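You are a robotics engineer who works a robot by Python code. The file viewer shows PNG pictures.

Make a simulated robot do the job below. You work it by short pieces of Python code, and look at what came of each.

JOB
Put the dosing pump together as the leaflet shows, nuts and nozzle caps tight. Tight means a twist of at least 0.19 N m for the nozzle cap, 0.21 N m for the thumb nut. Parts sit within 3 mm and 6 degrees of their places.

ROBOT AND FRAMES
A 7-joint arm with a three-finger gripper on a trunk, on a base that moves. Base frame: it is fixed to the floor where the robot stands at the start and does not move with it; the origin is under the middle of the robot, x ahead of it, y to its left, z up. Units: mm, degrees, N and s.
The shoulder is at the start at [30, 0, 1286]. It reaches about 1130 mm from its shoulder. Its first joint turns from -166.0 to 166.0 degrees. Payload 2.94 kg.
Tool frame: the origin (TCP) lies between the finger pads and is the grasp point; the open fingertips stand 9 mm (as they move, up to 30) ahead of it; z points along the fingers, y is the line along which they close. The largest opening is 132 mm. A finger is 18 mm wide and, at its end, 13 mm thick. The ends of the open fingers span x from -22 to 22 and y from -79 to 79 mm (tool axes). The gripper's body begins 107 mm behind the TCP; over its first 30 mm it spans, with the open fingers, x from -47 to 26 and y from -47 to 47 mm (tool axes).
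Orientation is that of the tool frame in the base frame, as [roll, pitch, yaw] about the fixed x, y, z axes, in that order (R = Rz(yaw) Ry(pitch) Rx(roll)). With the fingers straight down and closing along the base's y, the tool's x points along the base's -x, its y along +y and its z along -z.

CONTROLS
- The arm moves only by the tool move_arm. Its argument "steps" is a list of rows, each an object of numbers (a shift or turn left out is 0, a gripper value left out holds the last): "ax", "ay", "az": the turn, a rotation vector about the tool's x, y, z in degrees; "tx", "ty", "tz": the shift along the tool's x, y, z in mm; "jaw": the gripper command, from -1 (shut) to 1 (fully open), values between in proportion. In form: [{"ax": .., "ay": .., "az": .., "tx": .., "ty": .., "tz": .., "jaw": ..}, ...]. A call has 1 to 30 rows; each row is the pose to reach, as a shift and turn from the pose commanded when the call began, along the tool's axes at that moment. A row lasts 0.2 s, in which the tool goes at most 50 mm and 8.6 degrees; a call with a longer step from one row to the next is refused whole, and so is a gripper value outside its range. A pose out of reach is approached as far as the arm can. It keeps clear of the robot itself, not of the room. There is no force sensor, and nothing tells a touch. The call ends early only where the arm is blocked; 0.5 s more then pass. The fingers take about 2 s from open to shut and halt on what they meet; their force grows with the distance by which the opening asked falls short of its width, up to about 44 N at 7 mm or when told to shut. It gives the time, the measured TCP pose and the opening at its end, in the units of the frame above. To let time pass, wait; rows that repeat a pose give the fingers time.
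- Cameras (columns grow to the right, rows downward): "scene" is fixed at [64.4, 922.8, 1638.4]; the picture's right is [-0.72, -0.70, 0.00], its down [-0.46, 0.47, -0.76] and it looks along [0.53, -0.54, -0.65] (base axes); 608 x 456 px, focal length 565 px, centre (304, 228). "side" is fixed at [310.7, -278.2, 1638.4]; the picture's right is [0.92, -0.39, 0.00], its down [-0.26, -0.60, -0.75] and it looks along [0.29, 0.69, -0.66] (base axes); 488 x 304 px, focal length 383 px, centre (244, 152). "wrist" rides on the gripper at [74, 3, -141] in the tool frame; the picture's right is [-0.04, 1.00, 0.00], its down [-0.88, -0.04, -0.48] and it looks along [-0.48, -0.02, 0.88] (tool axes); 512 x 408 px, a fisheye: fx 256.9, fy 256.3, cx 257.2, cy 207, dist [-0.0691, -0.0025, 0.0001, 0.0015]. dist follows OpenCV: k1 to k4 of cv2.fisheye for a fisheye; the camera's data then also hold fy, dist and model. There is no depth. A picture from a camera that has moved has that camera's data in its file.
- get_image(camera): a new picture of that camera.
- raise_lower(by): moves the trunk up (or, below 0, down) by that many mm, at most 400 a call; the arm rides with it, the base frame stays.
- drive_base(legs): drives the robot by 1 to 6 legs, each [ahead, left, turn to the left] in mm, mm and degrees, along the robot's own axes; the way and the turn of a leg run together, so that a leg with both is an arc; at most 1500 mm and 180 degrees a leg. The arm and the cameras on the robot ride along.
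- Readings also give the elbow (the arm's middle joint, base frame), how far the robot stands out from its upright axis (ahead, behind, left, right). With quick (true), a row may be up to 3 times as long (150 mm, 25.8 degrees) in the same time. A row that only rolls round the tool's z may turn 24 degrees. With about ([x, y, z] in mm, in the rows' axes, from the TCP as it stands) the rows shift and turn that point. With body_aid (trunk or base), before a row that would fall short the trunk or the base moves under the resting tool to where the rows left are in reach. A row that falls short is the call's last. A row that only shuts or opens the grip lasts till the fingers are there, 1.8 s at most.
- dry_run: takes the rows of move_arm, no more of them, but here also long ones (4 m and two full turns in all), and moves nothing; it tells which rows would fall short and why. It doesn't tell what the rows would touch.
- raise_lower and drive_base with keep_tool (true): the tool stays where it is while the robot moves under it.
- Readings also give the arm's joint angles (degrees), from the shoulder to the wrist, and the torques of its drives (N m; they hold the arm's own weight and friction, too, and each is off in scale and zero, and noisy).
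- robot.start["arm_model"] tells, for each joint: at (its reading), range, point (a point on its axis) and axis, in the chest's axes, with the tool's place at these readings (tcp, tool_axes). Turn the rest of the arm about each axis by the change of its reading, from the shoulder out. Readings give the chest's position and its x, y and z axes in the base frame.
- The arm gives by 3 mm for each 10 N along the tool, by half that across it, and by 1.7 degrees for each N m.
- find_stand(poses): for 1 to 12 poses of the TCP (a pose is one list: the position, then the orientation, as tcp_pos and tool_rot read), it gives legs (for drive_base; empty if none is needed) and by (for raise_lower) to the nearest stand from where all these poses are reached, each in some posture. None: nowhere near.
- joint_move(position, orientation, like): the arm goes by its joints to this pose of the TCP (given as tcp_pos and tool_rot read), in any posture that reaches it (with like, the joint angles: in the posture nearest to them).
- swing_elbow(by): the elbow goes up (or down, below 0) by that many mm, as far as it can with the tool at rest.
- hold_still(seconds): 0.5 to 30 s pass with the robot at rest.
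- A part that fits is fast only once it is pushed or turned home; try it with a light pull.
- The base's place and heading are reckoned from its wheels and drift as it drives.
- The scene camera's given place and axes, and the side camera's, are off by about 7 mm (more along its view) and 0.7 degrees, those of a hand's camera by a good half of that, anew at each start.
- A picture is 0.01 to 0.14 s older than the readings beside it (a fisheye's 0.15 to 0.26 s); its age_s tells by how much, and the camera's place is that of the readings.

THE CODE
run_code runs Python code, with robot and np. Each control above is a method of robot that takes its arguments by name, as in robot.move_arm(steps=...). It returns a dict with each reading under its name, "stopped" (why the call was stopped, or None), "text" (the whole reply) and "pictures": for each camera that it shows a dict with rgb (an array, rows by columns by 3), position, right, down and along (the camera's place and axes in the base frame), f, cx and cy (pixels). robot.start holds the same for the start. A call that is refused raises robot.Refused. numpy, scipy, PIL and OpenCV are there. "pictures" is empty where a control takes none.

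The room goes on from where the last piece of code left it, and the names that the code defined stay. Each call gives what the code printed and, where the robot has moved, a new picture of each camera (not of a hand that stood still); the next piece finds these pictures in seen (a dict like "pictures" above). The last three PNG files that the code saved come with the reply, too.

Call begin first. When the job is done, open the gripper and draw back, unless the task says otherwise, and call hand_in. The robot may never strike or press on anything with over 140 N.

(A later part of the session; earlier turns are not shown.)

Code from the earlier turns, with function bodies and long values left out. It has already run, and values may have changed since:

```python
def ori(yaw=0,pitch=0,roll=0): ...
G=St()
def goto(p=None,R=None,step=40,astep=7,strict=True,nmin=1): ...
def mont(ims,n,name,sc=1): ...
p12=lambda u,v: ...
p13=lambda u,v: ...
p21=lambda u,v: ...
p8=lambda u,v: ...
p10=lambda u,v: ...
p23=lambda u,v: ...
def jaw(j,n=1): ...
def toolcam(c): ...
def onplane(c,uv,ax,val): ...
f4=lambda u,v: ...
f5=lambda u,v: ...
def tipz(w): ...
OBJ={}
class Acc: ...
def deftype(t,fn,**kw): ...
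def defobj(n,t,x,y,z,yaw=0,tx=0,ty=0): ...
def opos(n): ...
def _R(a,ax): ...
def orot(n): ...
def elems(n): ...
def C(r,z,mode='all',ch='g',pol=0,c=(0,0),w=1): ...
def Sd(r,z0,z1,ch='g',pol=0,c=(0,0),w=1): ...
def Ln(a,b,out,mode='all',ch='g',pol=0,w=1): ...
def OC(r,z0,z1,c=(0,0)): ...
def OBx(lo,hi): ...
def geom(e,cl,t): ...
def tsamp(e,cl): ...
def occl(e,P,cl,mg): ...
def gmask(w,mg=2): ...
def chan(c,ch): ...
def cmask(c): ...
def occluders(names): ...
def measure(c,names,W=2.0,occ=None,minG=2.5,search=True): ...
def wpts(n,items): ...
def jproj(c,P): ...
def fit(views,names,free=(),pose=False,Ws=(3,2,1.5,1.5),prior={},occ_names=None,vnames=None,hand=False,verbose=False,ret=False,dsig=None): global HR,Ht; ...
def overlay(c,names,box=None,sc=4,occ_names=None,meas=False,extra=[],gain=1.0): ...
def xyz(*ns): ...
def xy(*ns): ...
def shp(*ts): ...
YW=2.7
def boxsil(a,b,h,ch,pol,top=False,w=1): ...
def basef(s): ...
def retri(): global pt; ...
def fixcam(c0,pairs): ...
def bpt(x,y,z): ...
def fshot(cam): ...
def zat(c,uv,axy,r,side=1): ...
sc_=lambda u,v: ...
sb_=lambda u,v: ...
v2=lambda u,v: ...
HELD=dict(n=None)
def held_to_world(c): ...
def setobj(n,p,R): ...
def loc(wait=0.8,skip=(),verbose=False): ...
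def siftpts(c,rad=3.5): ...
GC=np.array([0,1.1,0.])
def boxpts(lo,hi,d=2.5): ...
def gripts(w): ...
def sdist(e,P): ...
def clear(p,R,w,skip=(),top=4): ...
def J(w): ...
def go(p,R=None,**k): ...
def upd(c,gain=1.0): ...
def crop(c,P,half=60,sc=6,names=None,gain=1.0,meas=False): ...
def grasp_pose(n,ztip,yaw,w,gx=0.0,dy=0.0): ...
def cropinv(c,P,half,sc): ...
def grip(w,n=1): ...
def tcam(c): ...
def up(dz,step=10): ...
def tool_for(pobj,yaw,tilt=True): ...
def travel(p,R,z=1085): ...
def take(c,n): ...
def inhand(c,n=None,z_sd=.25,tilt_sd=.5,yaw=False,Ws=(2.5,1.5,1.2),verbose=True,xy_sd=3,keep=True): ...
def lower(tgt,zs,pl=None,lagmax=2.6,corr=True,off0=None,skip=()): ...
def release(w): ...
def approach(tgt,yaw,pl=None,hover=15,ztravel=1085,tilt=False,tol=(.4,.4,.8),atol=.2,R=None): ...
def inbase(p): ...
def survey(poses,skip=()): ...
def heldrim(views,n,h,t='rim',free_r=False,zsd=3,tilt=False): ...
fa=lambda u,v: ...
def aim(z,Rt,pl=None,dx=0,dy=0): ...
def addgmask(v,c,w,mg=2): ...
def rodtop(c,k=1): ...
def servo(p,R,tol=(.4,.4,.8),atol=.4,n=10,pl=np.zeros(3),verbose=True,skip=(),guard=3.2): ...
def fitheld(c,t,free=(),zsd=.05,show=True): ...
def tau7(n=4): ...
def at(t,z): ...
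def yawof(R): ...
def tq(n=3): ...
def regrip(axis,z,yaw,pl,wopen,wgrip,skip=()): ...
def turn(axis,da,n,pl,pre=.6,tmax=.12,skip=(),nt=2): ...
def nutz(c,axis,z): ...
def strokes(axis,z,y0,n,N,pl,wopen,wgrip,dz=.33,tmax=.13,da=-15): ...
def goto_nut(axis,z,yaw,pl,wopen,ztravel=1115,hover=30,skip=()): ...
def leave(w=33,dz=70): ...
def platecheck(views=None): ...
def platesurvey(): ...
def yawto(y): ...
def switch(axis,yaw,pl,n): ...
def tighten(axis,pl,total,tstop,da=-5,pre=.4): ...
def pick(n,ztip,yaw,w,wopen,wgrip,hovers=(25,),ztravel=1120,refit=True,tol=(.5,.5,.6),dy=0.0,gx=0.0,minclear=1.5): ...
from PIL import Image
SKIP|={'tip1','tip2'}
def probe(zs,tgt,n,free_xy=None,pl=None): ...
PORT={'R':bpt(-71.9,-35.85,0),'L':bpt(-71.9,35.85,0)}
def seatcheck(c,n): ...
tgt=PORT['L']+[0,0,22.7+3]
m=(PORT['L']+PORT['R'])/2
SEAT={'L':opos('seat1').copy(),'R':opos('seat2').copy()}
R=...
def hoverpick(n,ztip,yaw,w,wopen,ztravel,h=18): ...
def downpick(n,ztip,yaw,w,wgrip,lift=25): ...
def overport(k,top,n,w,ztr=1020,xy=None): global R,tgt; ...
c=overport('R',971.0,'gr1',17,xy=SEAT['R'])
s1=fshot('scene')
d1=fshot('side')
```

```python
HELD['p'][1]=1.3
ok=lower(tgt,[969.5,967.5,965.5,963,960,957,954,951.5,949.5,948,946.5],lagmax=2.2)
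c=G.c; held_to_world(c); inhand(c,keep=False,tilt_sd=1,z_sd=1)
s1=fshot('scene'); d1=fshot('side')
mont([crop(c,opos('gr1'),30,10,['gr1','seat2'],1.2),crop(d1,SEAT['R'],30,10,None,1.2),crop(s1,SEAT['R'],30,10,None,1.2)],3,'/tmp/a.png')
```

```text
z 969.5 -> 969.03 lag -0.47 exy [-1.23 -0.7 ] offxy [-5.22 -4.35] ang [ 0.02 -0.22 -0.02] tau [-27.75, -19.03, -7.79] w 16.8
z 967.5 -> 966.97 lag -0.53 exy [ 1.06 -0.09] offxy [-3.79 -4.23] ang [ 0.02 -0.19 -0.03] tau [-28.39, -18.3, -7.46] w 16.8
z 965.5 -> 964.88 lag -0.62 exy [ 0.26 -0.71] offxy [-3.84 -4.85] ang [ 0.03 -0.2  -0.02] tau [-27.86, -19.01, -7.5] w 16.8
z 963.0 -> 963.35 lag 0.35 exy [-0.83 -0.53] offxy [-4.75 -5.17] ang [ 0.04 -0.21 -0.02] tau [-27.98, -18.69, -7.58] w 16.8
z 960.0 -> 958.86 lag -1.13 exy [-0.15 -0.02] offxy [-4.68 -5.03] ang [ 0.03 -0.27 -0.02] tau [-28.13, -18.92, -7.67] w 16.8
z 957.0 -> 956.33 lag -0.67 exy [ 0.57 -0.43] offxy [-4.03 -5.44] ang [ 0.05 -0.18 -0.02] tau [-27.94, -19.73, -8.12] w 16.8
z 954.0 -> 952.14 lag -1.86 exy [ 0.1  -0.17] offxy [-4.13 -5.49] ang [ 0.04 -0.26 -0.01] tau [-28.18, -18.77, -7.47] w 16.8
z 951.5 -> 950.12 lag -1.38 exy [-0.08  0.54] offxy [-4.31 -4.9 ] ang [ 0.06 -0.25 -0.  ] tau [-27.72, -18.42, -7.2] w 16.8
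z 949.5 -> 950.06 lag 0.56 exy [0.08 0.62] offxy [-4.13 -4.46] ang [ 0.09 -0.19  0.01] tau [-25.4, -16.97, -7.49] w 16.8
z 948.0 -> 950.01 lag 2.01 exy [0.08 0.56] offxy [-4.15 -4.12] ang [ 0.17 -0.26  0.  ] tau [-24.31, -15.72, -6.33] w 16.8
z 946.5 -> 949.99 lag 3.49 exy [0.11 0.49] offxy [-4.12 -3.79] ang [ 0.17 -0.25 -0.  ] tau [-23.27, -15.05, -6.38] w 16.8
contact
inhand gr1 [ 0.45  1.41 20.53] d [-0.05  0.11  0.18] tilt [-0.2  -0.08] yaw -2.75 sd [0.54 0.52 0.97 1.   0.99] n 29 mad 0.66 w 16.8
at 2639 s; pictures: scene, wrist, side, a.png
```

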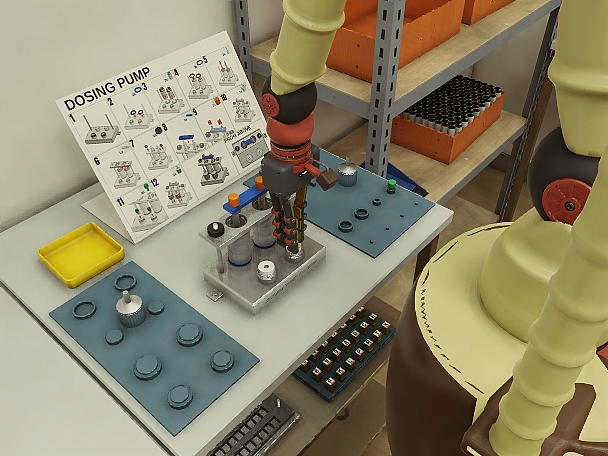

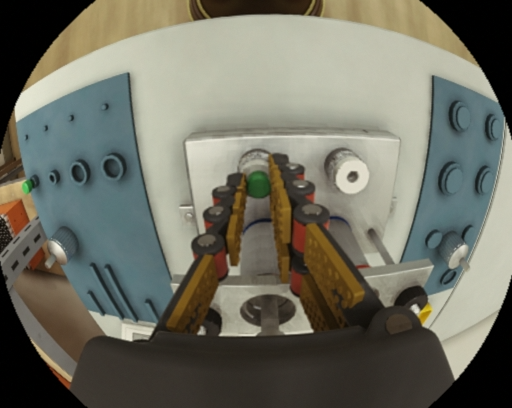

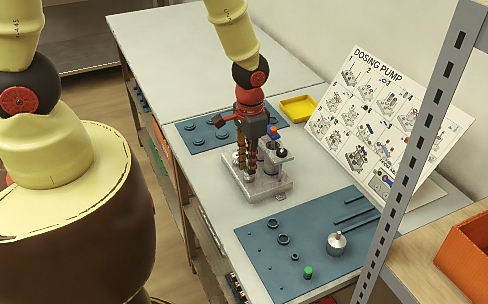

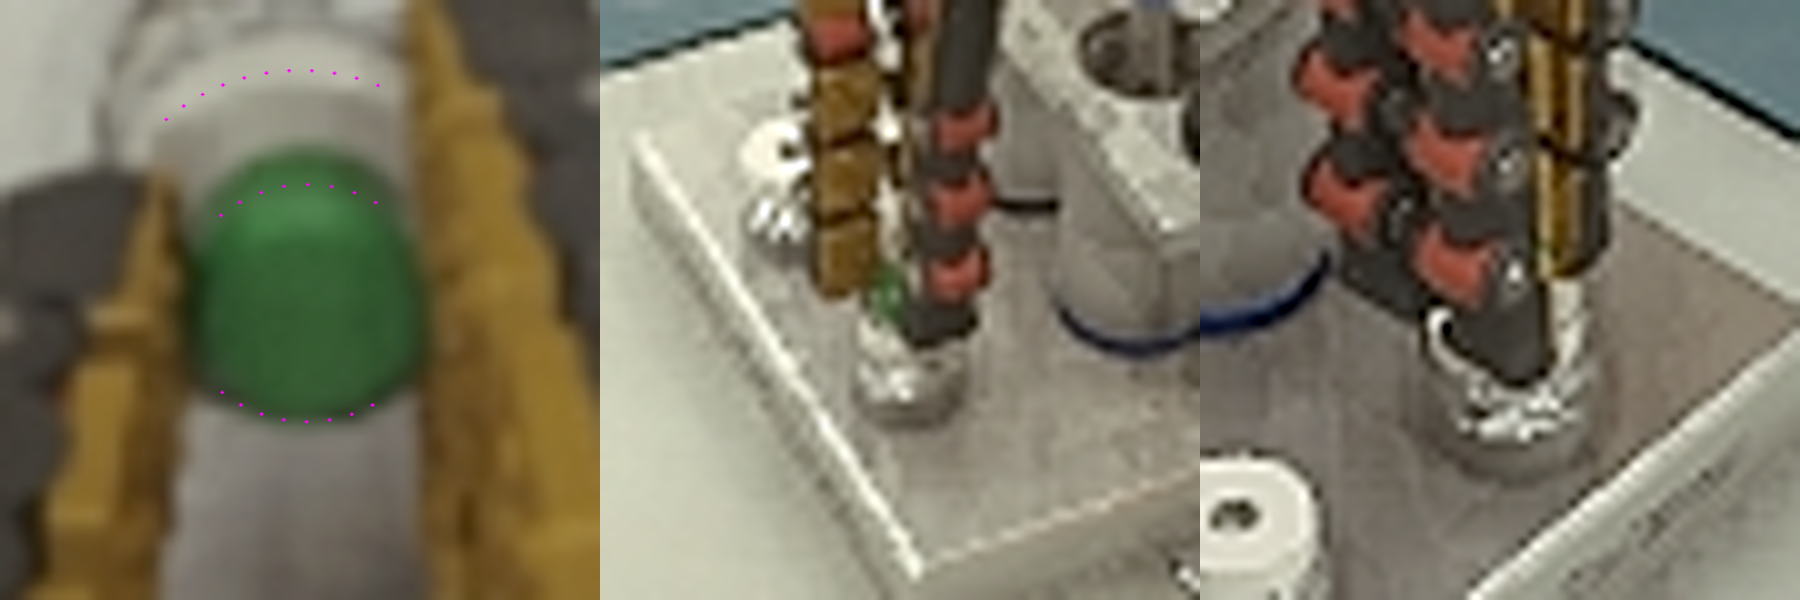

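```python
goto(G.p+[0,0.3,4],step=3); c=loc(); print(c['P']+c['R']@HELD['p'])
release(30); up(12,4); up(30,15); c=loc(); upd(c)
fit([c],['gr1'],xy('gr1'),occ_names=['gr1'],verbose=1); print(inbase(opos('gr1')))
im=crop(c,opos('gr1'),40,8,['gr1'],1.1)
OBJ['gr2']='greenm'
c0=G.p+G.off; go([c0[0]-12,c0[1],1020],step=20)
c=hoverpick('gr2',905.0,0,17.5,30,1020)
mont([im,crop(c,opos('gr2'),40,8,['gr2'],1.2)],2,'/tmp/a.png')
```

```text
[603.96 396.49 950.05]
gr1     x=602.66(0.15) y=396.42(0.15) n 38 mad 0.40 
[-72.32 -35.94  39.04]
clear [(8.5, 'fixG'), (18.7, 'mats'), (29.3, 'post'), (29.3, 'shelf')]
loc [609.94  86.07 960.1 ] cmd-off [-4.61 -5.68 -1.68] read-off [-0.56 -0.43  0.6 ] ang [ 0.17 -0.11  0.02] sd [0.09 0.1  0.16] pts 8
loc [612.27  89.23 952.64] cmd-off [-4.23 -3.58  0.01] read-off [ 0.07 -1.27 -0.66] ang [0.31 0.06 0.05] sd [0.09 0.1  0.16] pts 6
servo 3 ok e [-0.42  0.17  0.37] a [0.12 0.15 0.03] off [-5.06 -4.81  1.44] sd [0.08 0.09 0.15]
refit [ 0.   -0.36  0.  ] tp-P [-0.28 -0.    0.68]
at 2657 s; pictures: scene, wrist, side, a.png
```

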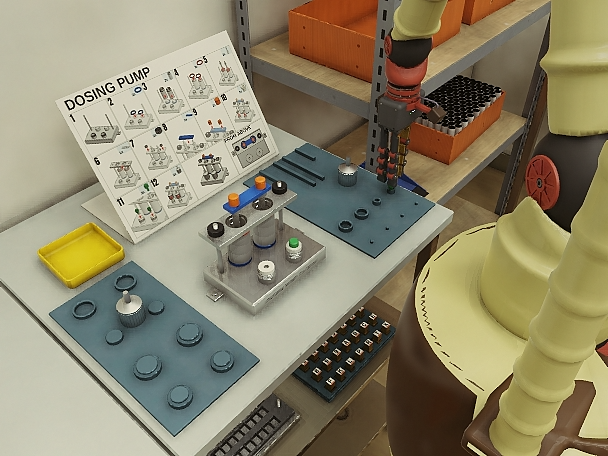

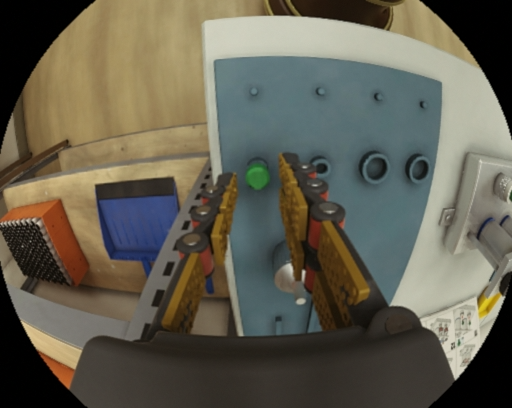

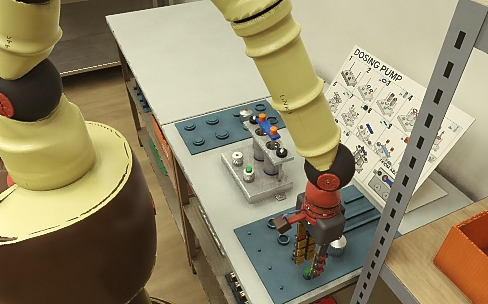

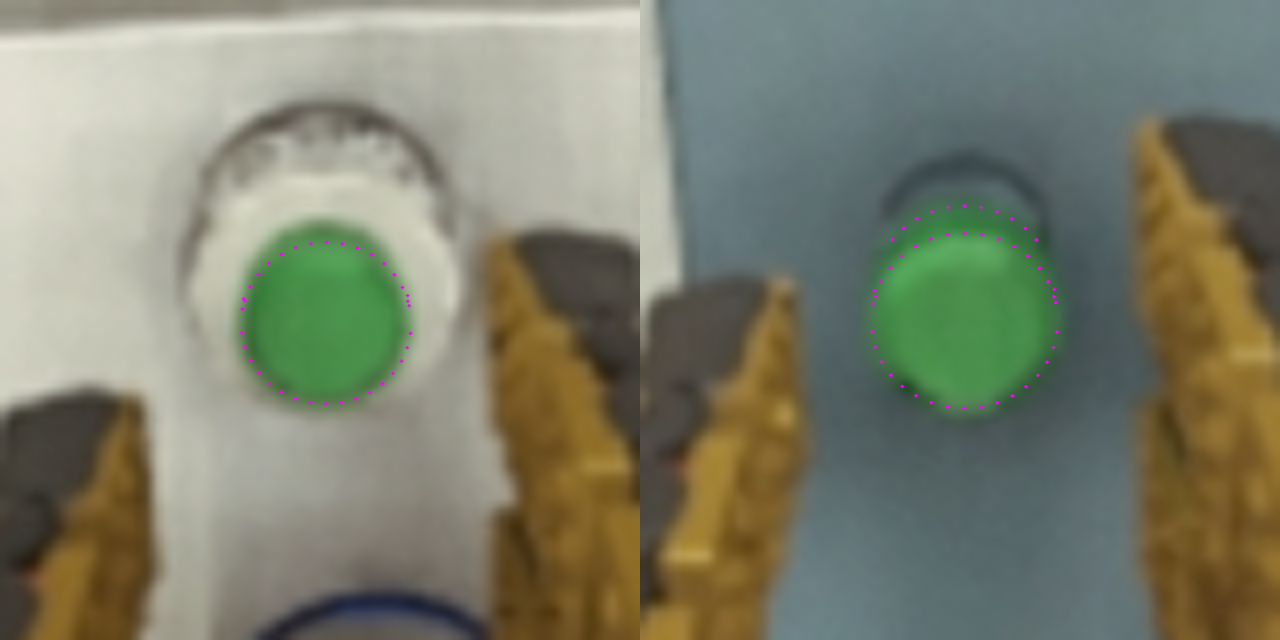

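```python
c=downpick('gr2',905.0,0,17.5,12); im=crop(c,opos('gr2'),30,10,['gr2'],1.3)
HELD['p'][1]=(HELD['p'][1]+1.25)/2
c=overport('L',971.0,'gr2',17,xy=SEAT['L'])
inhand(c,keep=False,tilt_sd=1)
mont([im,crop(c,opos('gr2'),30,10,None,1.2),crop(c,opos('gr2'),30,10,['gr2','seat1'],1.2)],3,'/tmp/a.png')
```

```text
servo 1 ok e [0.19 0.16 0.51] a [-0.23 -0.13  0.03] off [-4.87 -4.64  1.94] sd [0.07 0.08 0.14]
tp-P [-0.59  2.36  0.64]
expected [ 0.14  0.9  20.29] w 16.4
inhand gr2 [-0.28  1.   20.28] d [-0.41  0.1  -0.01] tilt [0.01 0.02] yaw -2.72 sd [0.17 0.32 0.25 0.5  0.5 ] n 28 mad 0.25 w 16.4
inhand gr2 [ 0.18  1.18 20.29] d [0.05 0.28 0.01] tilt [ 0.04 -0.01] yaw -2.72 sd [0.22 0.36 0.25 1.   0.99] n 29 mad 0.49 w 16.4
[599.2  467.1  991.29] [(22.7, 'seat1'), (23.2, 'plate'), (26.8, 'red1'), (30.4, 'bar2')]
loc [ 588.63  466.52 1018.27] cmd-off [-5.44 -5.22  0.21] read-off [ 0.03 -0.28  0.37] ang [-0.05 -0.05  0.08] sd [0.1  0.1  0.07] pts 0
servo 2 ok e [0.19 0.52 0.16] a [-0.13  0.02  0.01] off [-4.13 -3.42  0.83] sd [0.08 0.09 0.07]
servo 5 ok e [ 0.18 -0.06  0.17] a [ 0.18 -0.1   0.  ] off [-4.32 -4.67  0.41] sd [0.08 0.08 0.06]
inhand gr2 [ 0.14  1.08 20.29] d [-0.04 -0.14 -0.  ] tilt [ 0.03 -0.01] yaw -2.72 sd [0.23 0.45 0.25 1.   0.99] n 24 mad 0.36 w 16.4
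at 2680 s; pictures: scene, wrist, side, a.png
```

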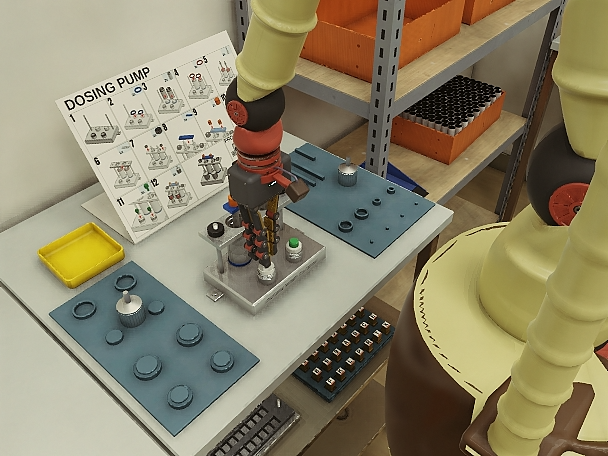

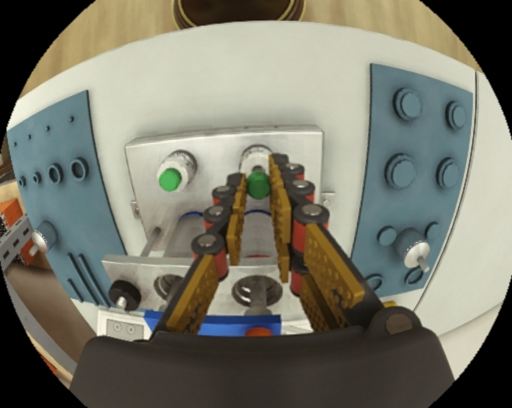

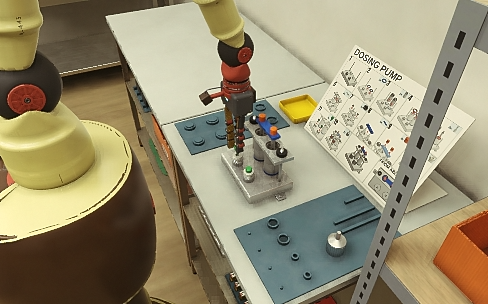

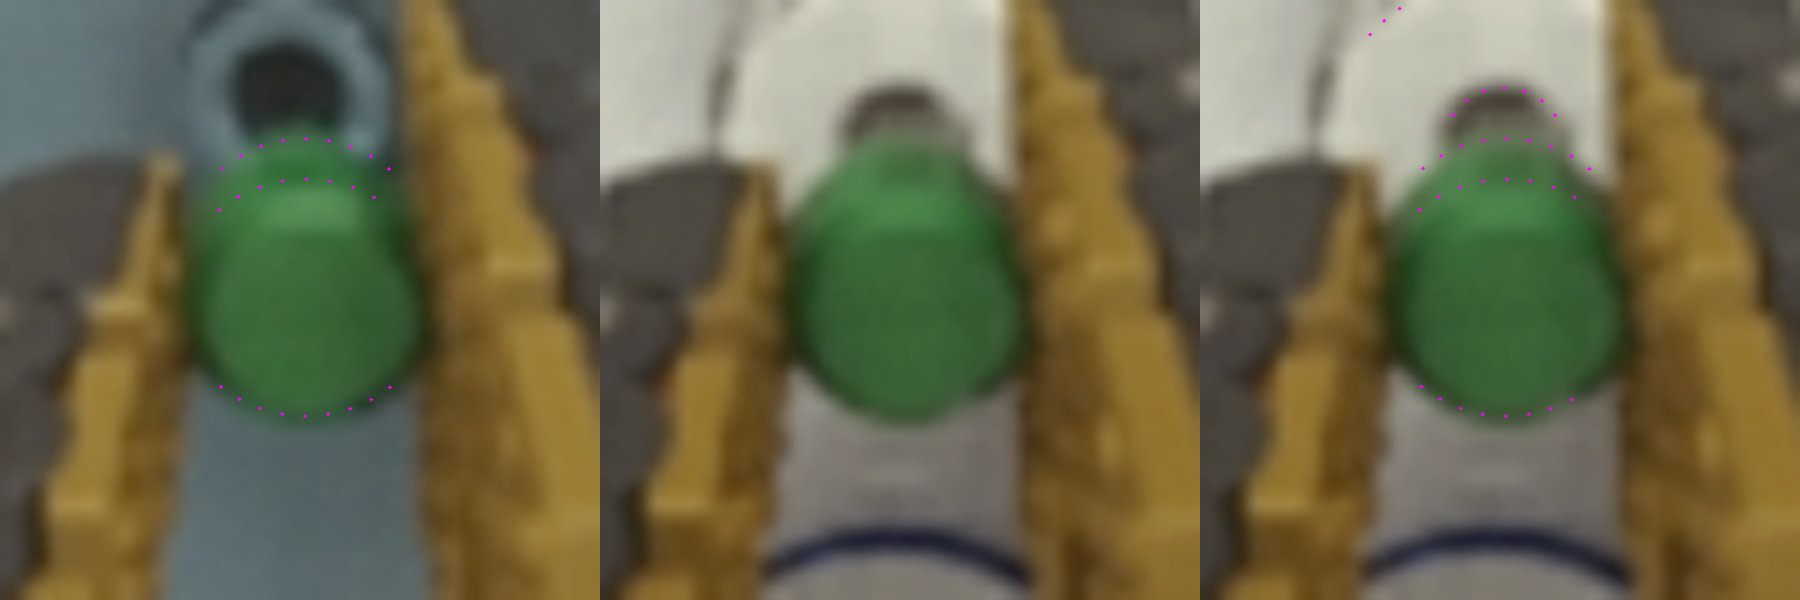

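```python
ok=lower(tgt,[968.5,966,963,960,957,954,951.5,949.5,948,946.5],lagmax=2.2)
c=G.c; held_to_world(c); zq=opos('gr2')[2]; print(zq)
if zq<951.5:
    goto(G.p+[0,0,2.5],step=3); c=loc(); release(30); up(12,4); up(30,15); c=loc(); upd(c)
s1=fshot('scene'); d1=fshot('side')
mont([crop(c,opos('gr2'),30,10,['gr2'],1.1),crop(d1,SEAT['L'],30,10,None,1.2),crop(s1,SEAT['L'],30,10,None,1.2)],3,'/tmp/a.png')
```

```text
z 968.5 -> 968.96 lag 0.46 exy [0.72 0.39] offxy [-3.66 -4.22] ang [-0.01 -0.12  0.09] tau [-27.91, -18.79, -7.95] w 16.4
z 966.0 -> 966.64 lag 0.64 exy [0.59 0.23] offxy [-3.29 -4.11] ang [-0.02 -0.13  0.09] tau [-27.84, -19.21, -7.64] w 16.4
z 963.0 -> 964.42 lag 1.42 exy [-0.61  0.43] offxy [-4.07 -3.74] ang [-0.02 -0.12  0.08] tau [-27.86, -18.54, -7.47] w 16.4
z 960.0 -> 960.09 lag 0.09 exy [ 0.01 -0.38] offxy [-3.88 -4.25] ang [-0.02 -0.12  0.09] tau [-28.53, -18.52, -7.18] w 16.4
z 957.0 -> 956.74 lag -0.26 exy [-0.74  0.23] offxy [-4.63 -3.9 ] ang [-0.03 -0.11  0.09] tau [-28.48, -18.74, -7.34] w 16.4
z 954.0 -> 954.03 lag 0.03 exy [0.41 0.08] offxy [-3.99 -3.9 ] ang [-0.02 -0.11  0.1 ] tau [-28.92, -19.26, -7.26] w 16.4
z 951.5 -> 950.68 lag -0.82 exy [-0.52 -0.87] offxy [-4.64 -4.85] ang [-0.02 -0.1   0.1 ] tau [-28.45, -18.73, -7.37] w 16.4
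z 949.5 -> 949.96 lag 0.46 exy [0.46 0.07] offxy [-4.02 -4.52] ang [-0.01 -0.1   0.1 ] tau [-27.26, -17.98, -7.84] w 16.4
z 948.0 -> 949.93 lag 1.93 exy [0.7  0.24] offxy [-3.44 -4.36] ang [ 0.02 -0.07  0.1 ] tau [-26.49, -17.79, -6.91] w 16.4
z 946.5 -> 949.85 lag 3.35 exy [0.7 0.3] offxy [-3.   -4.14] ang [ 0.05 -0.19  0.08] tau [-24.22, -15.71, -5.86] w 16.4
contact
949.8521550147544
at 2700 s; pictures: scene, wrist, side, a.png
```

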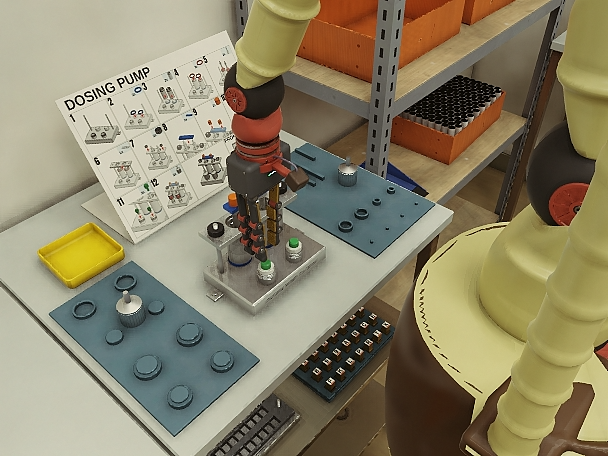

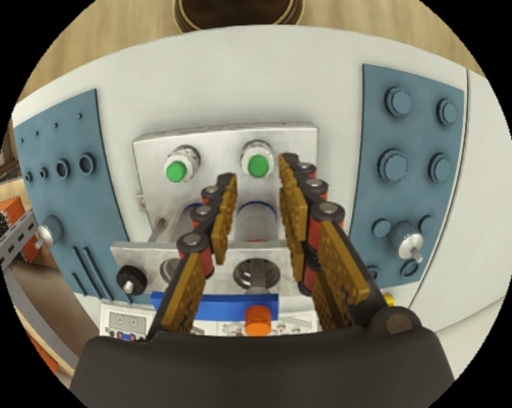

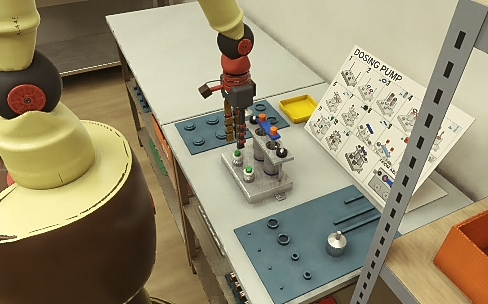

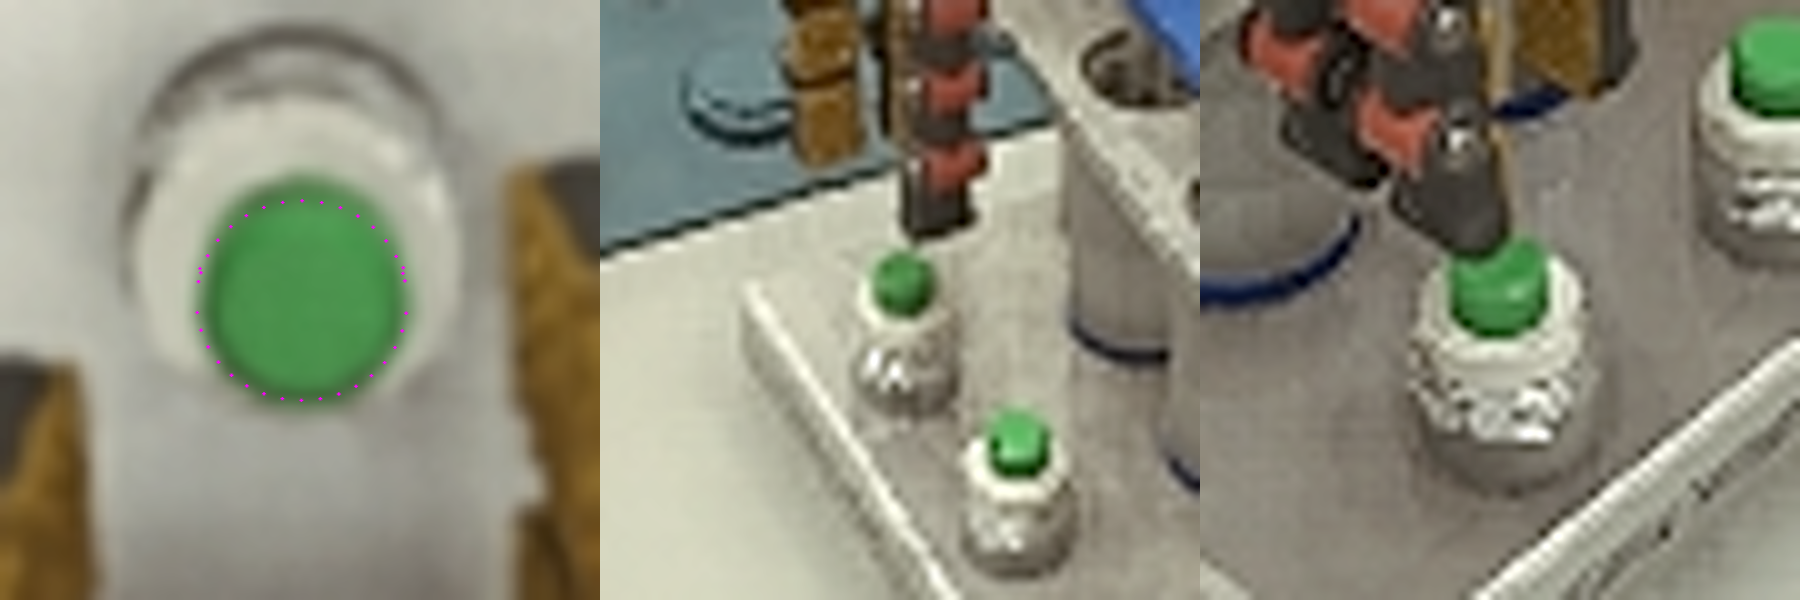

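```python
V=survey([([m[0]+5,m[1],1005],0),([m[0]-10,m[1],1010],-45),([m[0]-10,m[1],1010],45)])
fit(V,['gr1','gr2'],xyz('gr1')+xyz('gr2'),occ_names=['gr1','gr2'],verbose=1)
for n in ['gr1','gr2']: print(n,opos(n),inbase(opos(n)))
go([m[0]-20,m[1],1030],ori(YW))
mont([crop(v,opos(n),28,6,[n],1.0) for n in ['gr1','gr2'] for v in V],3,'/tmp/a.png')
sv={n:opos(n).copy() for n in ['nozL','nozR']}
for k in 'LR': setobj('noz'+k,PORT[k]*[1,1,0]+[0,0,982],np.eye(3))
for k in 'RL':
  for yaw in range(-60,61,10):
    R=ori(YW+yaw); p=PORT[k]*[1,1,0]+[0,0,964]-R@GC
    print(k,yaw,clear(p,R,42,skip=['noz'+k,'seat1','seat2','gr1','gr2'],top=2),clear(p,R,52,skip=['noz'+k,'seat1','seat2','gr1','gr2'],top=2))
for n in sv: setobj(n,sv[n],np.eye(3))
for n in sv:
  for yaw in [0,30,-30,60,90,-90]:
    p,R=grasp_pose(n,905,yaw,42.4); print(n,yaw,clear(p,R,54,skip=[n],top=3))
```

```text
gr1     x=602.88(0.22) y=396.12(0.10) z=949.18(0.56) n 89 mad 0.26 
gr2     x=598.81(0.40) y=468.58(0.20) z=949.63(1.23) n 46 mad 0.78 
gr1 [602.88 396.12 949.18] [-72.13 -36.26  38.17]
gr2 [598.81 468.58 949.63] [-72.87  36.31  38.62]
R -60 [(-2.8, 'plate'), (1.2, 'red2')] [(-4.5, 'plate'), (-1.7, 'red2')]
R -50 [(-1.8, 'plate'), (2.7, 'red2')] [(-4.5, 'plate'), (0.0, 'red2')]
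R -40 [(0.7, 'plate'), (6.9, 'base')] [(-2.5, 'plate'), (6.5, 'red2')]
R -30 [(4.4, 'plate'), (6.3, 'nozL')] [(1.9, 'plate'), (5.1, 'nozL')]
R -20 [(6.9, 'base'), (7.2, 'nozL')] [(5.1, 'nozL'), (7.7, 'plate')]
R -10 [(6.9, 'base'), (9.7, 'nozL')] [(6.2, 'nozL'), (11.6, 'base')]
R 0 [(6.9, 'base'), (10.9, 'nozL')] [(7.0, 'nozL'), (11.6, 'base')]
R 10 [(6.9, 'base'), (9.7, 'nozL')] [(6.1, 'nozL'), (11.6, 'base')]
R 20 [(6.9, 'base'), (7.2, 'nozL')] [(5.1, 'nozL'), (11.6, 'base')]
R 30 [(6.3, 'nozL'), (6.9, 'base')] [(5.1, 'nozL'), (11.6, 'base')]
R 40 [(6.9, 'base'), (8.2, 'nozL')] [(6.8, 'nozL'), (6.8, 'plate')]
R 50 [(6.2, 'plate'), (6.9, 'base')] [(2.4, 'plate'), (11.6, 'base')]
R 60 [(3.5, 'plate'), (6.9, 'base')] [(-0.9, 'plate'), (9.0, 'red2')]
L -60 [(-2.1, 'plate'), (0.7, 'red1')] [(-4.4, 'plate'), (-1.1, 'red1')]
L -50 [(-1.0, 'plate'), (4.3, 'red1')] [(-4.4, 'plate'), (2.7, 'red1')]
L -40 [(1.4, 'plate'), (6.9, 'base')] [(-1.7, 'plate'), (10.3, 'red1')]
L -30 [(5.2, 'plate'), (6.9, 'base')] [(2.7, 'plate'), (11.3, 'nozR')]
L -20 [(6.9, 'base'), (10.1, 'plate')] [(7.3, 'nozR'), (8.5, 'plate')]
L -10 [(6.9, 'base'), (9.9, 'nozR')] [(6.3, 'nozR'), (11.6, 'base')]
L 0 [(6.9, 'base'), (10.7, 'nozR')] [(6.8, 'nozR'), (11.6, 'base')]
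L 10 [(6.9, 'base'), (9.9, 'nozR')] [(6.3, 'nozR'), (11.6, 'base')]
L 20 [(6.9, 'base'), (10.6, 'nozR')] [(7.3, 'nozR'), (11.6, 'base')]
L 30 [(6.9, 'base'), (13.7, 'orL')] [(11.4, 'nozR'), (11.6, 'base')]
L 40 [(6.9, 'base'), (10.9, 'plate')] [(7.6, 'plate'), (11.6, 'base')]
L 50 [(6.9, 'base'), (7.0, 'plate')] [(3.1, 'plate'), (11.0, 'red1')]
L 60 [(4.3, 'plate'), (6.9, 'base')] [(-0.1, 'plate'), (4.6, 'red1')]
nozL 0 [(12.7, 'disc1'), (12.7, 'disc2'), (19.9, 'mats')]
nozL 30 [(12.7, 'disc2'), (15.5, 'disc1'), (19.9, 'mats')]
nozL -30 [(12.7, 'disc1'), (12.7, 'disc2'), (19.9, 'mats')]
nozL 60 [(12.7, 'disc2'), (19.9, 'mats'), (26.8, 'disc1')]
nozL 90 [(15.7, 'disc1'), (19.6, 'disc2'), (19.9, 'mats')]
nozL -90 [(19.9, 'mats'), (24.0, 'disc1'), (24.1, 'fixL')]
nozR 0 [(19.9, 'mats'), (20.8, 'rails'), (39.1, 'post')]
nozR 30 [(19.9, 'mats'), (32.2, 'post'), (32.2, 'shelf')]
nozR -30 [(9.2, 'rails'), (19.9, 'mats'), (22.2, 'post')]
nozR 60 [(5.4, 'post'), (5.4, 'shelf'), (19.9, 'mats')]
nozR 90 [(-11.8, 'post'), (-11.8, 'shelf'), (19.9, 'mats')]
nozR -90 [(9.8, 'rails'), (19.9, 'mats'), (41.2, 'post')]
at 2710 s; pictures: scene, wrist, side, a.png
```

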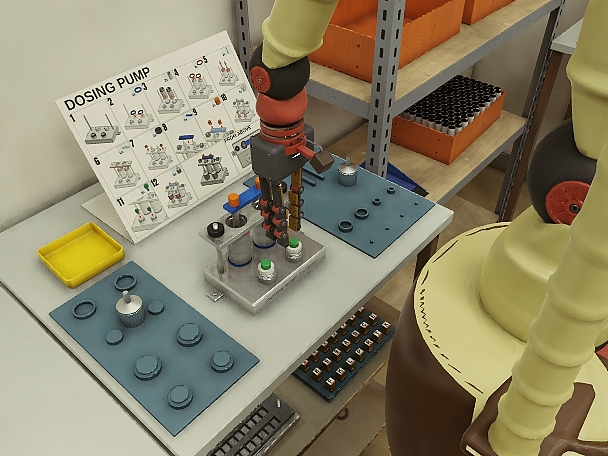

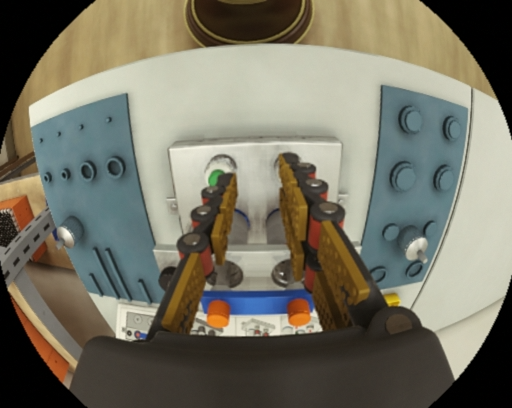

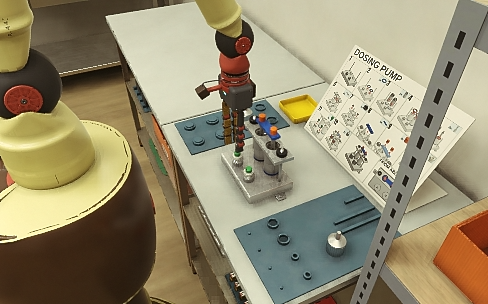

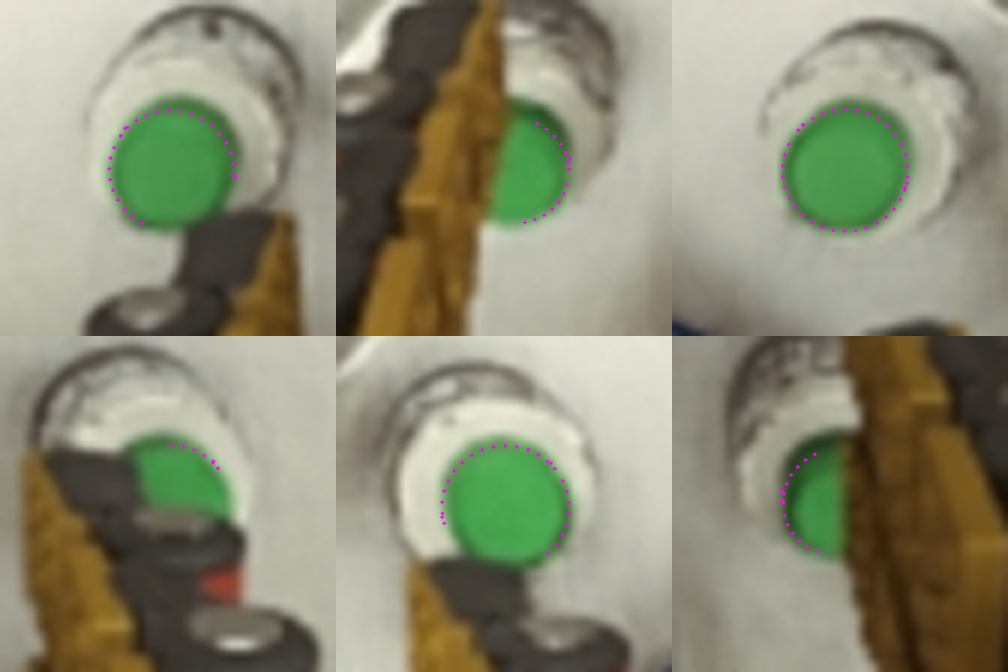

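```python
c=hoverpick('nozR',905.0,0,42.4,56,1030,h=30)
mont([crop(c,opos('nozR')-[0,0,30],50,6,None,1.2),crop(c,opos('nozR')-[0,0,30],50,6,['nozR'],1.2)],2,'/tmp/a.png')
```

```text
clear [(20.0, 'mats'), (20.9, 'rails'), (39.1, 'post'), (39.1, 'shelf')]
loc [706.26 122.36 973.71] cmd-off [-3.76 -5.5  -0.29] read-off [ 0.56 -1.84 -0.39] ang [-0.01  0.01 -0.02] sd [0.13 0.09 0.14] pts 24
loc [705.37 123.75 966.22] cmd-off [-4.59 -5.55  1.94] read-off [ 0.87 -0.45  0.42] ang [-0.03  0.2  -0.11] sd [0.13 0.09 0.13] pts 29
servo 2 ok e [-0.49  0.01 -0.93] a [-0.03  0.21 -0.08] off [-4.98 -5.63  1.03] sd [0.13 0.09 0.13]
refit [-0.03 -0.3   0.  ] tp-P [-0.01  0.9  -0.46]
at 2721 s; pictures: scene, wrist, side, a.png
```

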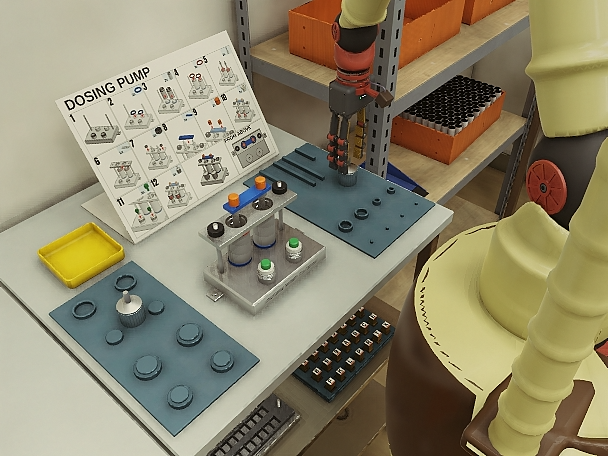

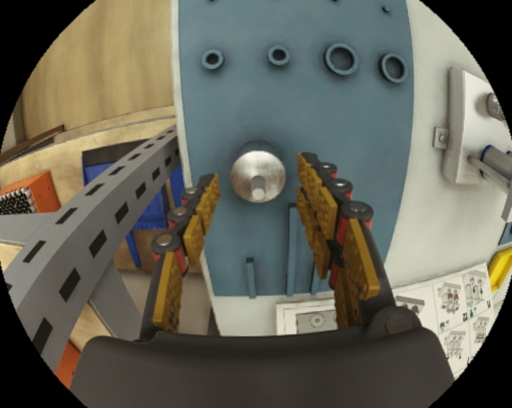

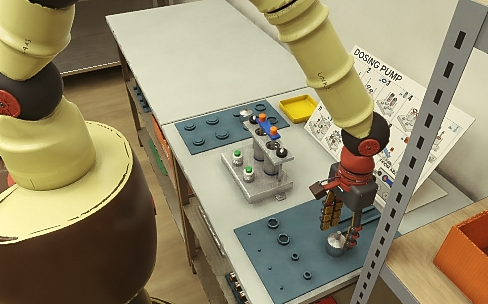

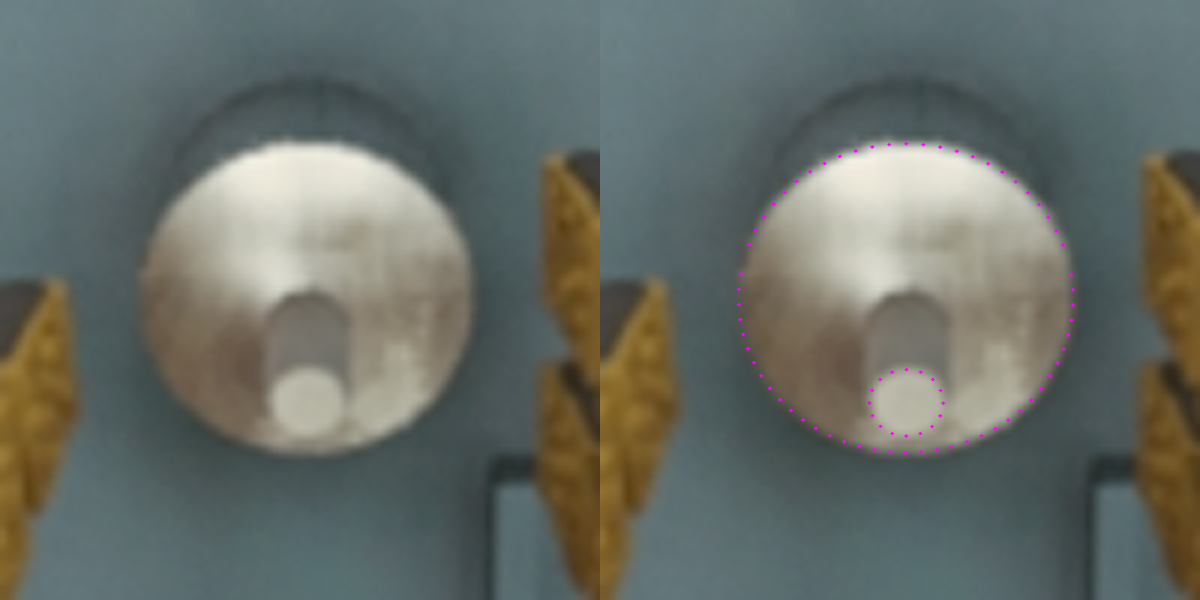

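```python
c=downpick('nozR',905.0,0,42.4,36,lift=25)
s1=fshot('scene'); d1=fshot('side')
q=opos('nozR')-[0,0,30]
mont([crop(c,q,50,6,None,1.2),crop(c,q,50,6,['nozR'],1.2),crop(s1,q,37,8,None,1.2)[:592,:592],crop(d1,q,37,8,None,1.2)][:2],2,'/tmp/a.png')
mont([crop(s1,q,37,8,None,1.2),crop(d1,q,37,8,None,1.2)],2,'/tmp/b.png')
```

```text
servo 3 ok e [0.42 0.34 0.  ] a [ 0.21 -0.27 -0.06] off [-4.87 -4.69  2.29] sd [0.12 0.07 0.12]
tp-P [0.5  1.47 0.81]
expected [ -0.47   0.84 -18.01] w 40.7
inhand nozR [  0.32   1.28 -17.97] d [0.78 0.44 0.03] tilt [-0.21  0.4 ] yaw -2.59 sd [0.22 0.2  0.24 0.32 0.29] n 54 mad 0.15 w 40.7
inhand nozR [  0.31   1.21 -17.98] d [0.78 0.37 0.02] tilt [-0.34  0.39] yaw -2.59 sd [0.24 0.22 0.24 0.46 0.38] n 48 mad 0.16 w 40.7
at 2731 s; pictures: scene, wrist, side, a.png, b.png
```

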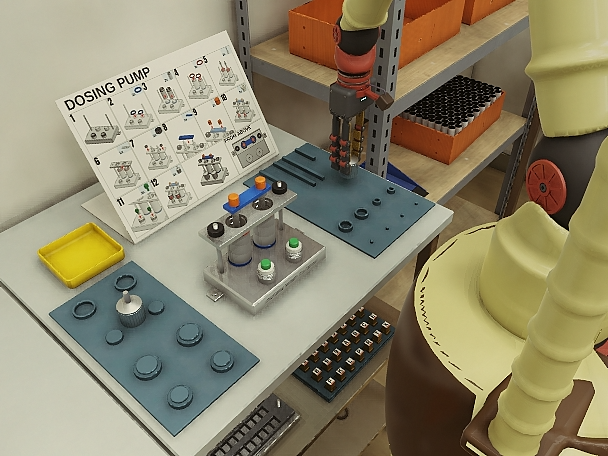

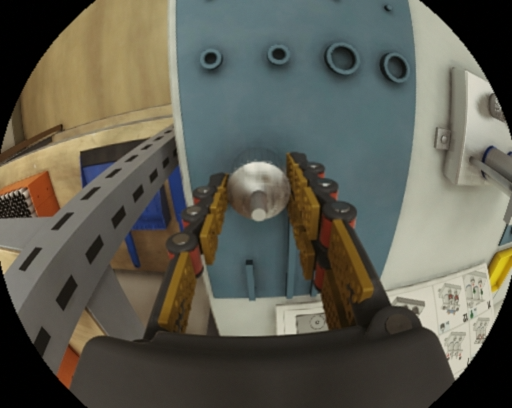

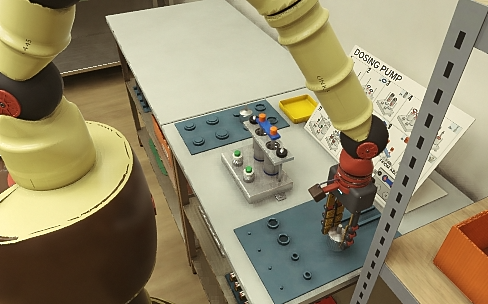

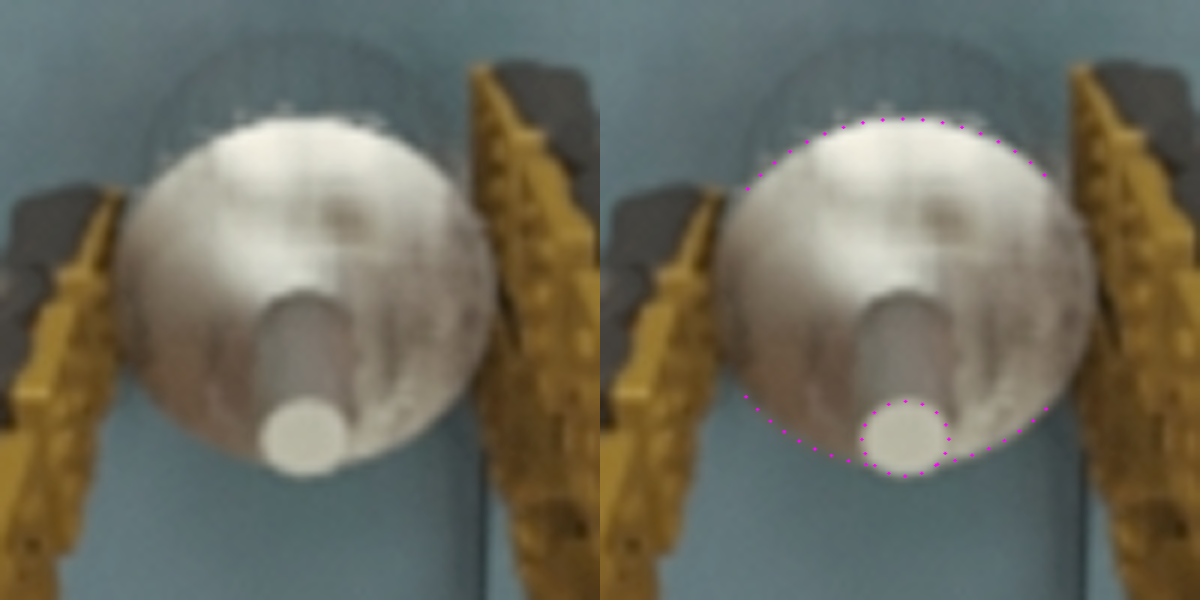

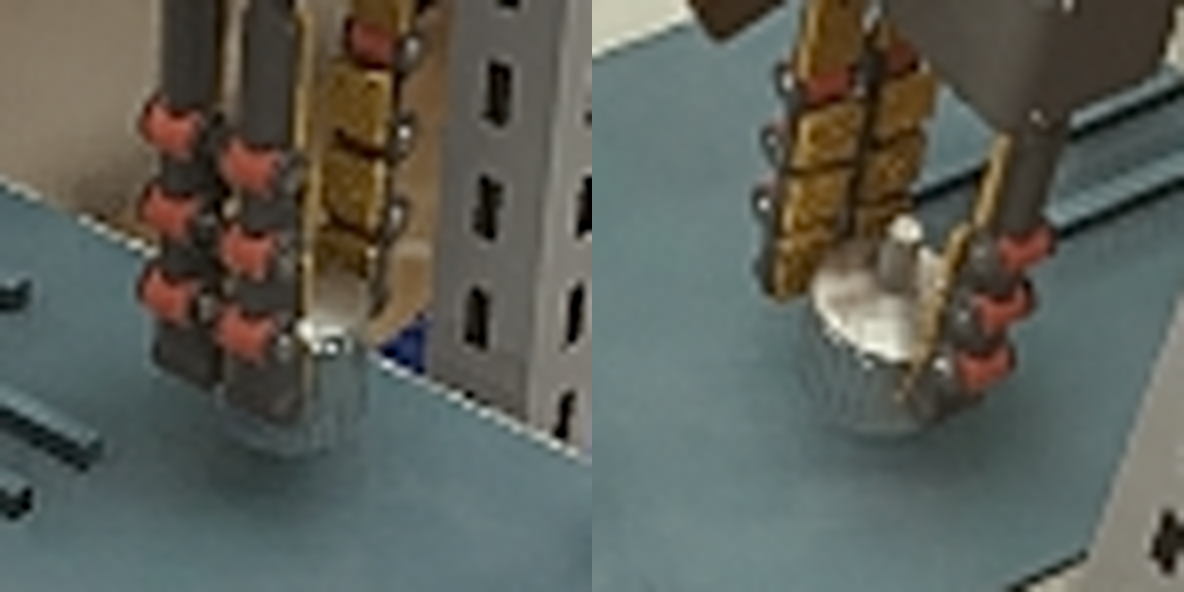

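```python
HN=66.4
def nozover(k,n,yaw=35,zb=954):
    global tgt,R,plb
    plb=HELD['p']+HELD['R']@np.array([0,0,-HN]); plb[:2]=.5*plb[:2]+.5*np.array([0.2,1.15]); print('plb',plb)
    R=ori(YW+yaw); tgt=np.array([PORT[k][0],PORT[k][1],zb]); p=tgt-R@plb
    sk=[n,'seat1','seat2','gr1','gr2']
    for dz in [20,10,0,-10,-20,-30,-38]: print(dz,clear(p+[0,0,dz],R,41,skip=sk,top=2))
    assert min(clear(p+[0,0,dz],R,41,skip=sk,top=2)[0][0] for dz in [20,10,0,-10,-20,-30,-38])>3
    c0=G.p+G.off; go([c0[0],c0[1],1030],step=20); go([p[0]-20,c0[1],1030],step=25); go([p[0]-20,p[1],1030],R,step=25); upd(loc(verbose=True))
    go(p+[0,0,12],R,step=8); servo(tgt+[0,0,12],R,pl=plb,tol=(1,1,2),atol=.3)
    go(p,R,step=6); c=servo(tgt,R,pl=plb,tol=(.4,.4,.8),atol=.3); held_to_world(c); return c
c=nozover('R','nozR')
inhand(c,keep=False,tilt_sd=1)
s1=fshot('scene'); d1=fshot('side')
q=tgt.copy()
mont([crop(c,q+[0,0,20],50,6,None,1.1),crop(s1,q,37,8,None,1.2),crop(d1,q,37,8,None,1.2)][1:],2,'/tmp/b.png')
Image.fromarray(crop(c,q+[0,0,20],50,8,['nozR'],1.1)).save('/tmp/a.png')
```

```text
plb [ 0.48  0.98 48.42]
20 [(16.5, 'plate'), (27.7, 'red2')]
10 [(13.3, 'plate'), (27.4, 'red2')]
0 [(12.4, 'plate'), (27.4, 'red2')]
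-10 [(12.4, 'plate'), (27.1, 'red2')]
-20 [(12.4, 'plate'), (22.5, 'base')]
-30 [(12.4, 'plate'), (13.0, 'base')]
-38 [(6.6, 'base'), (12.4, 'plate')]
loc [ 583.23  396.56 1028.5 ] cmd-off [-5.71 -4.18  0.8 ] read-off [ 0.23 -0.04 -0.8 ] ang [-0.12  0.09 -0.27] sd [0.09 0.08 0.09] pts 75
servo 1 ok e [0.89 0.27 0.58] a [ 0.08 -0.03 -0.1 ] off [-4.85 -3.97  1.37] sd [0.08 0.07 0.07]
servo 8 ok e [-0.07  0.37 -0.12] a [-0.02  0.13 -0.09] off [-4.39 -3.35  1.62] sd [0.08 0.07 0.07]
inhand nozR [  0.36   1.26 -17.98] d [0.05 0.05 0.  ] tilt [-0.01  0.68] yaw -2.59 sd [0.24 0.21 0.25 0.76 0.44] n 42 mad 0.22 w 40.7
at 2751 s; pictures: scene, wrist, side, b.png, a.png
```

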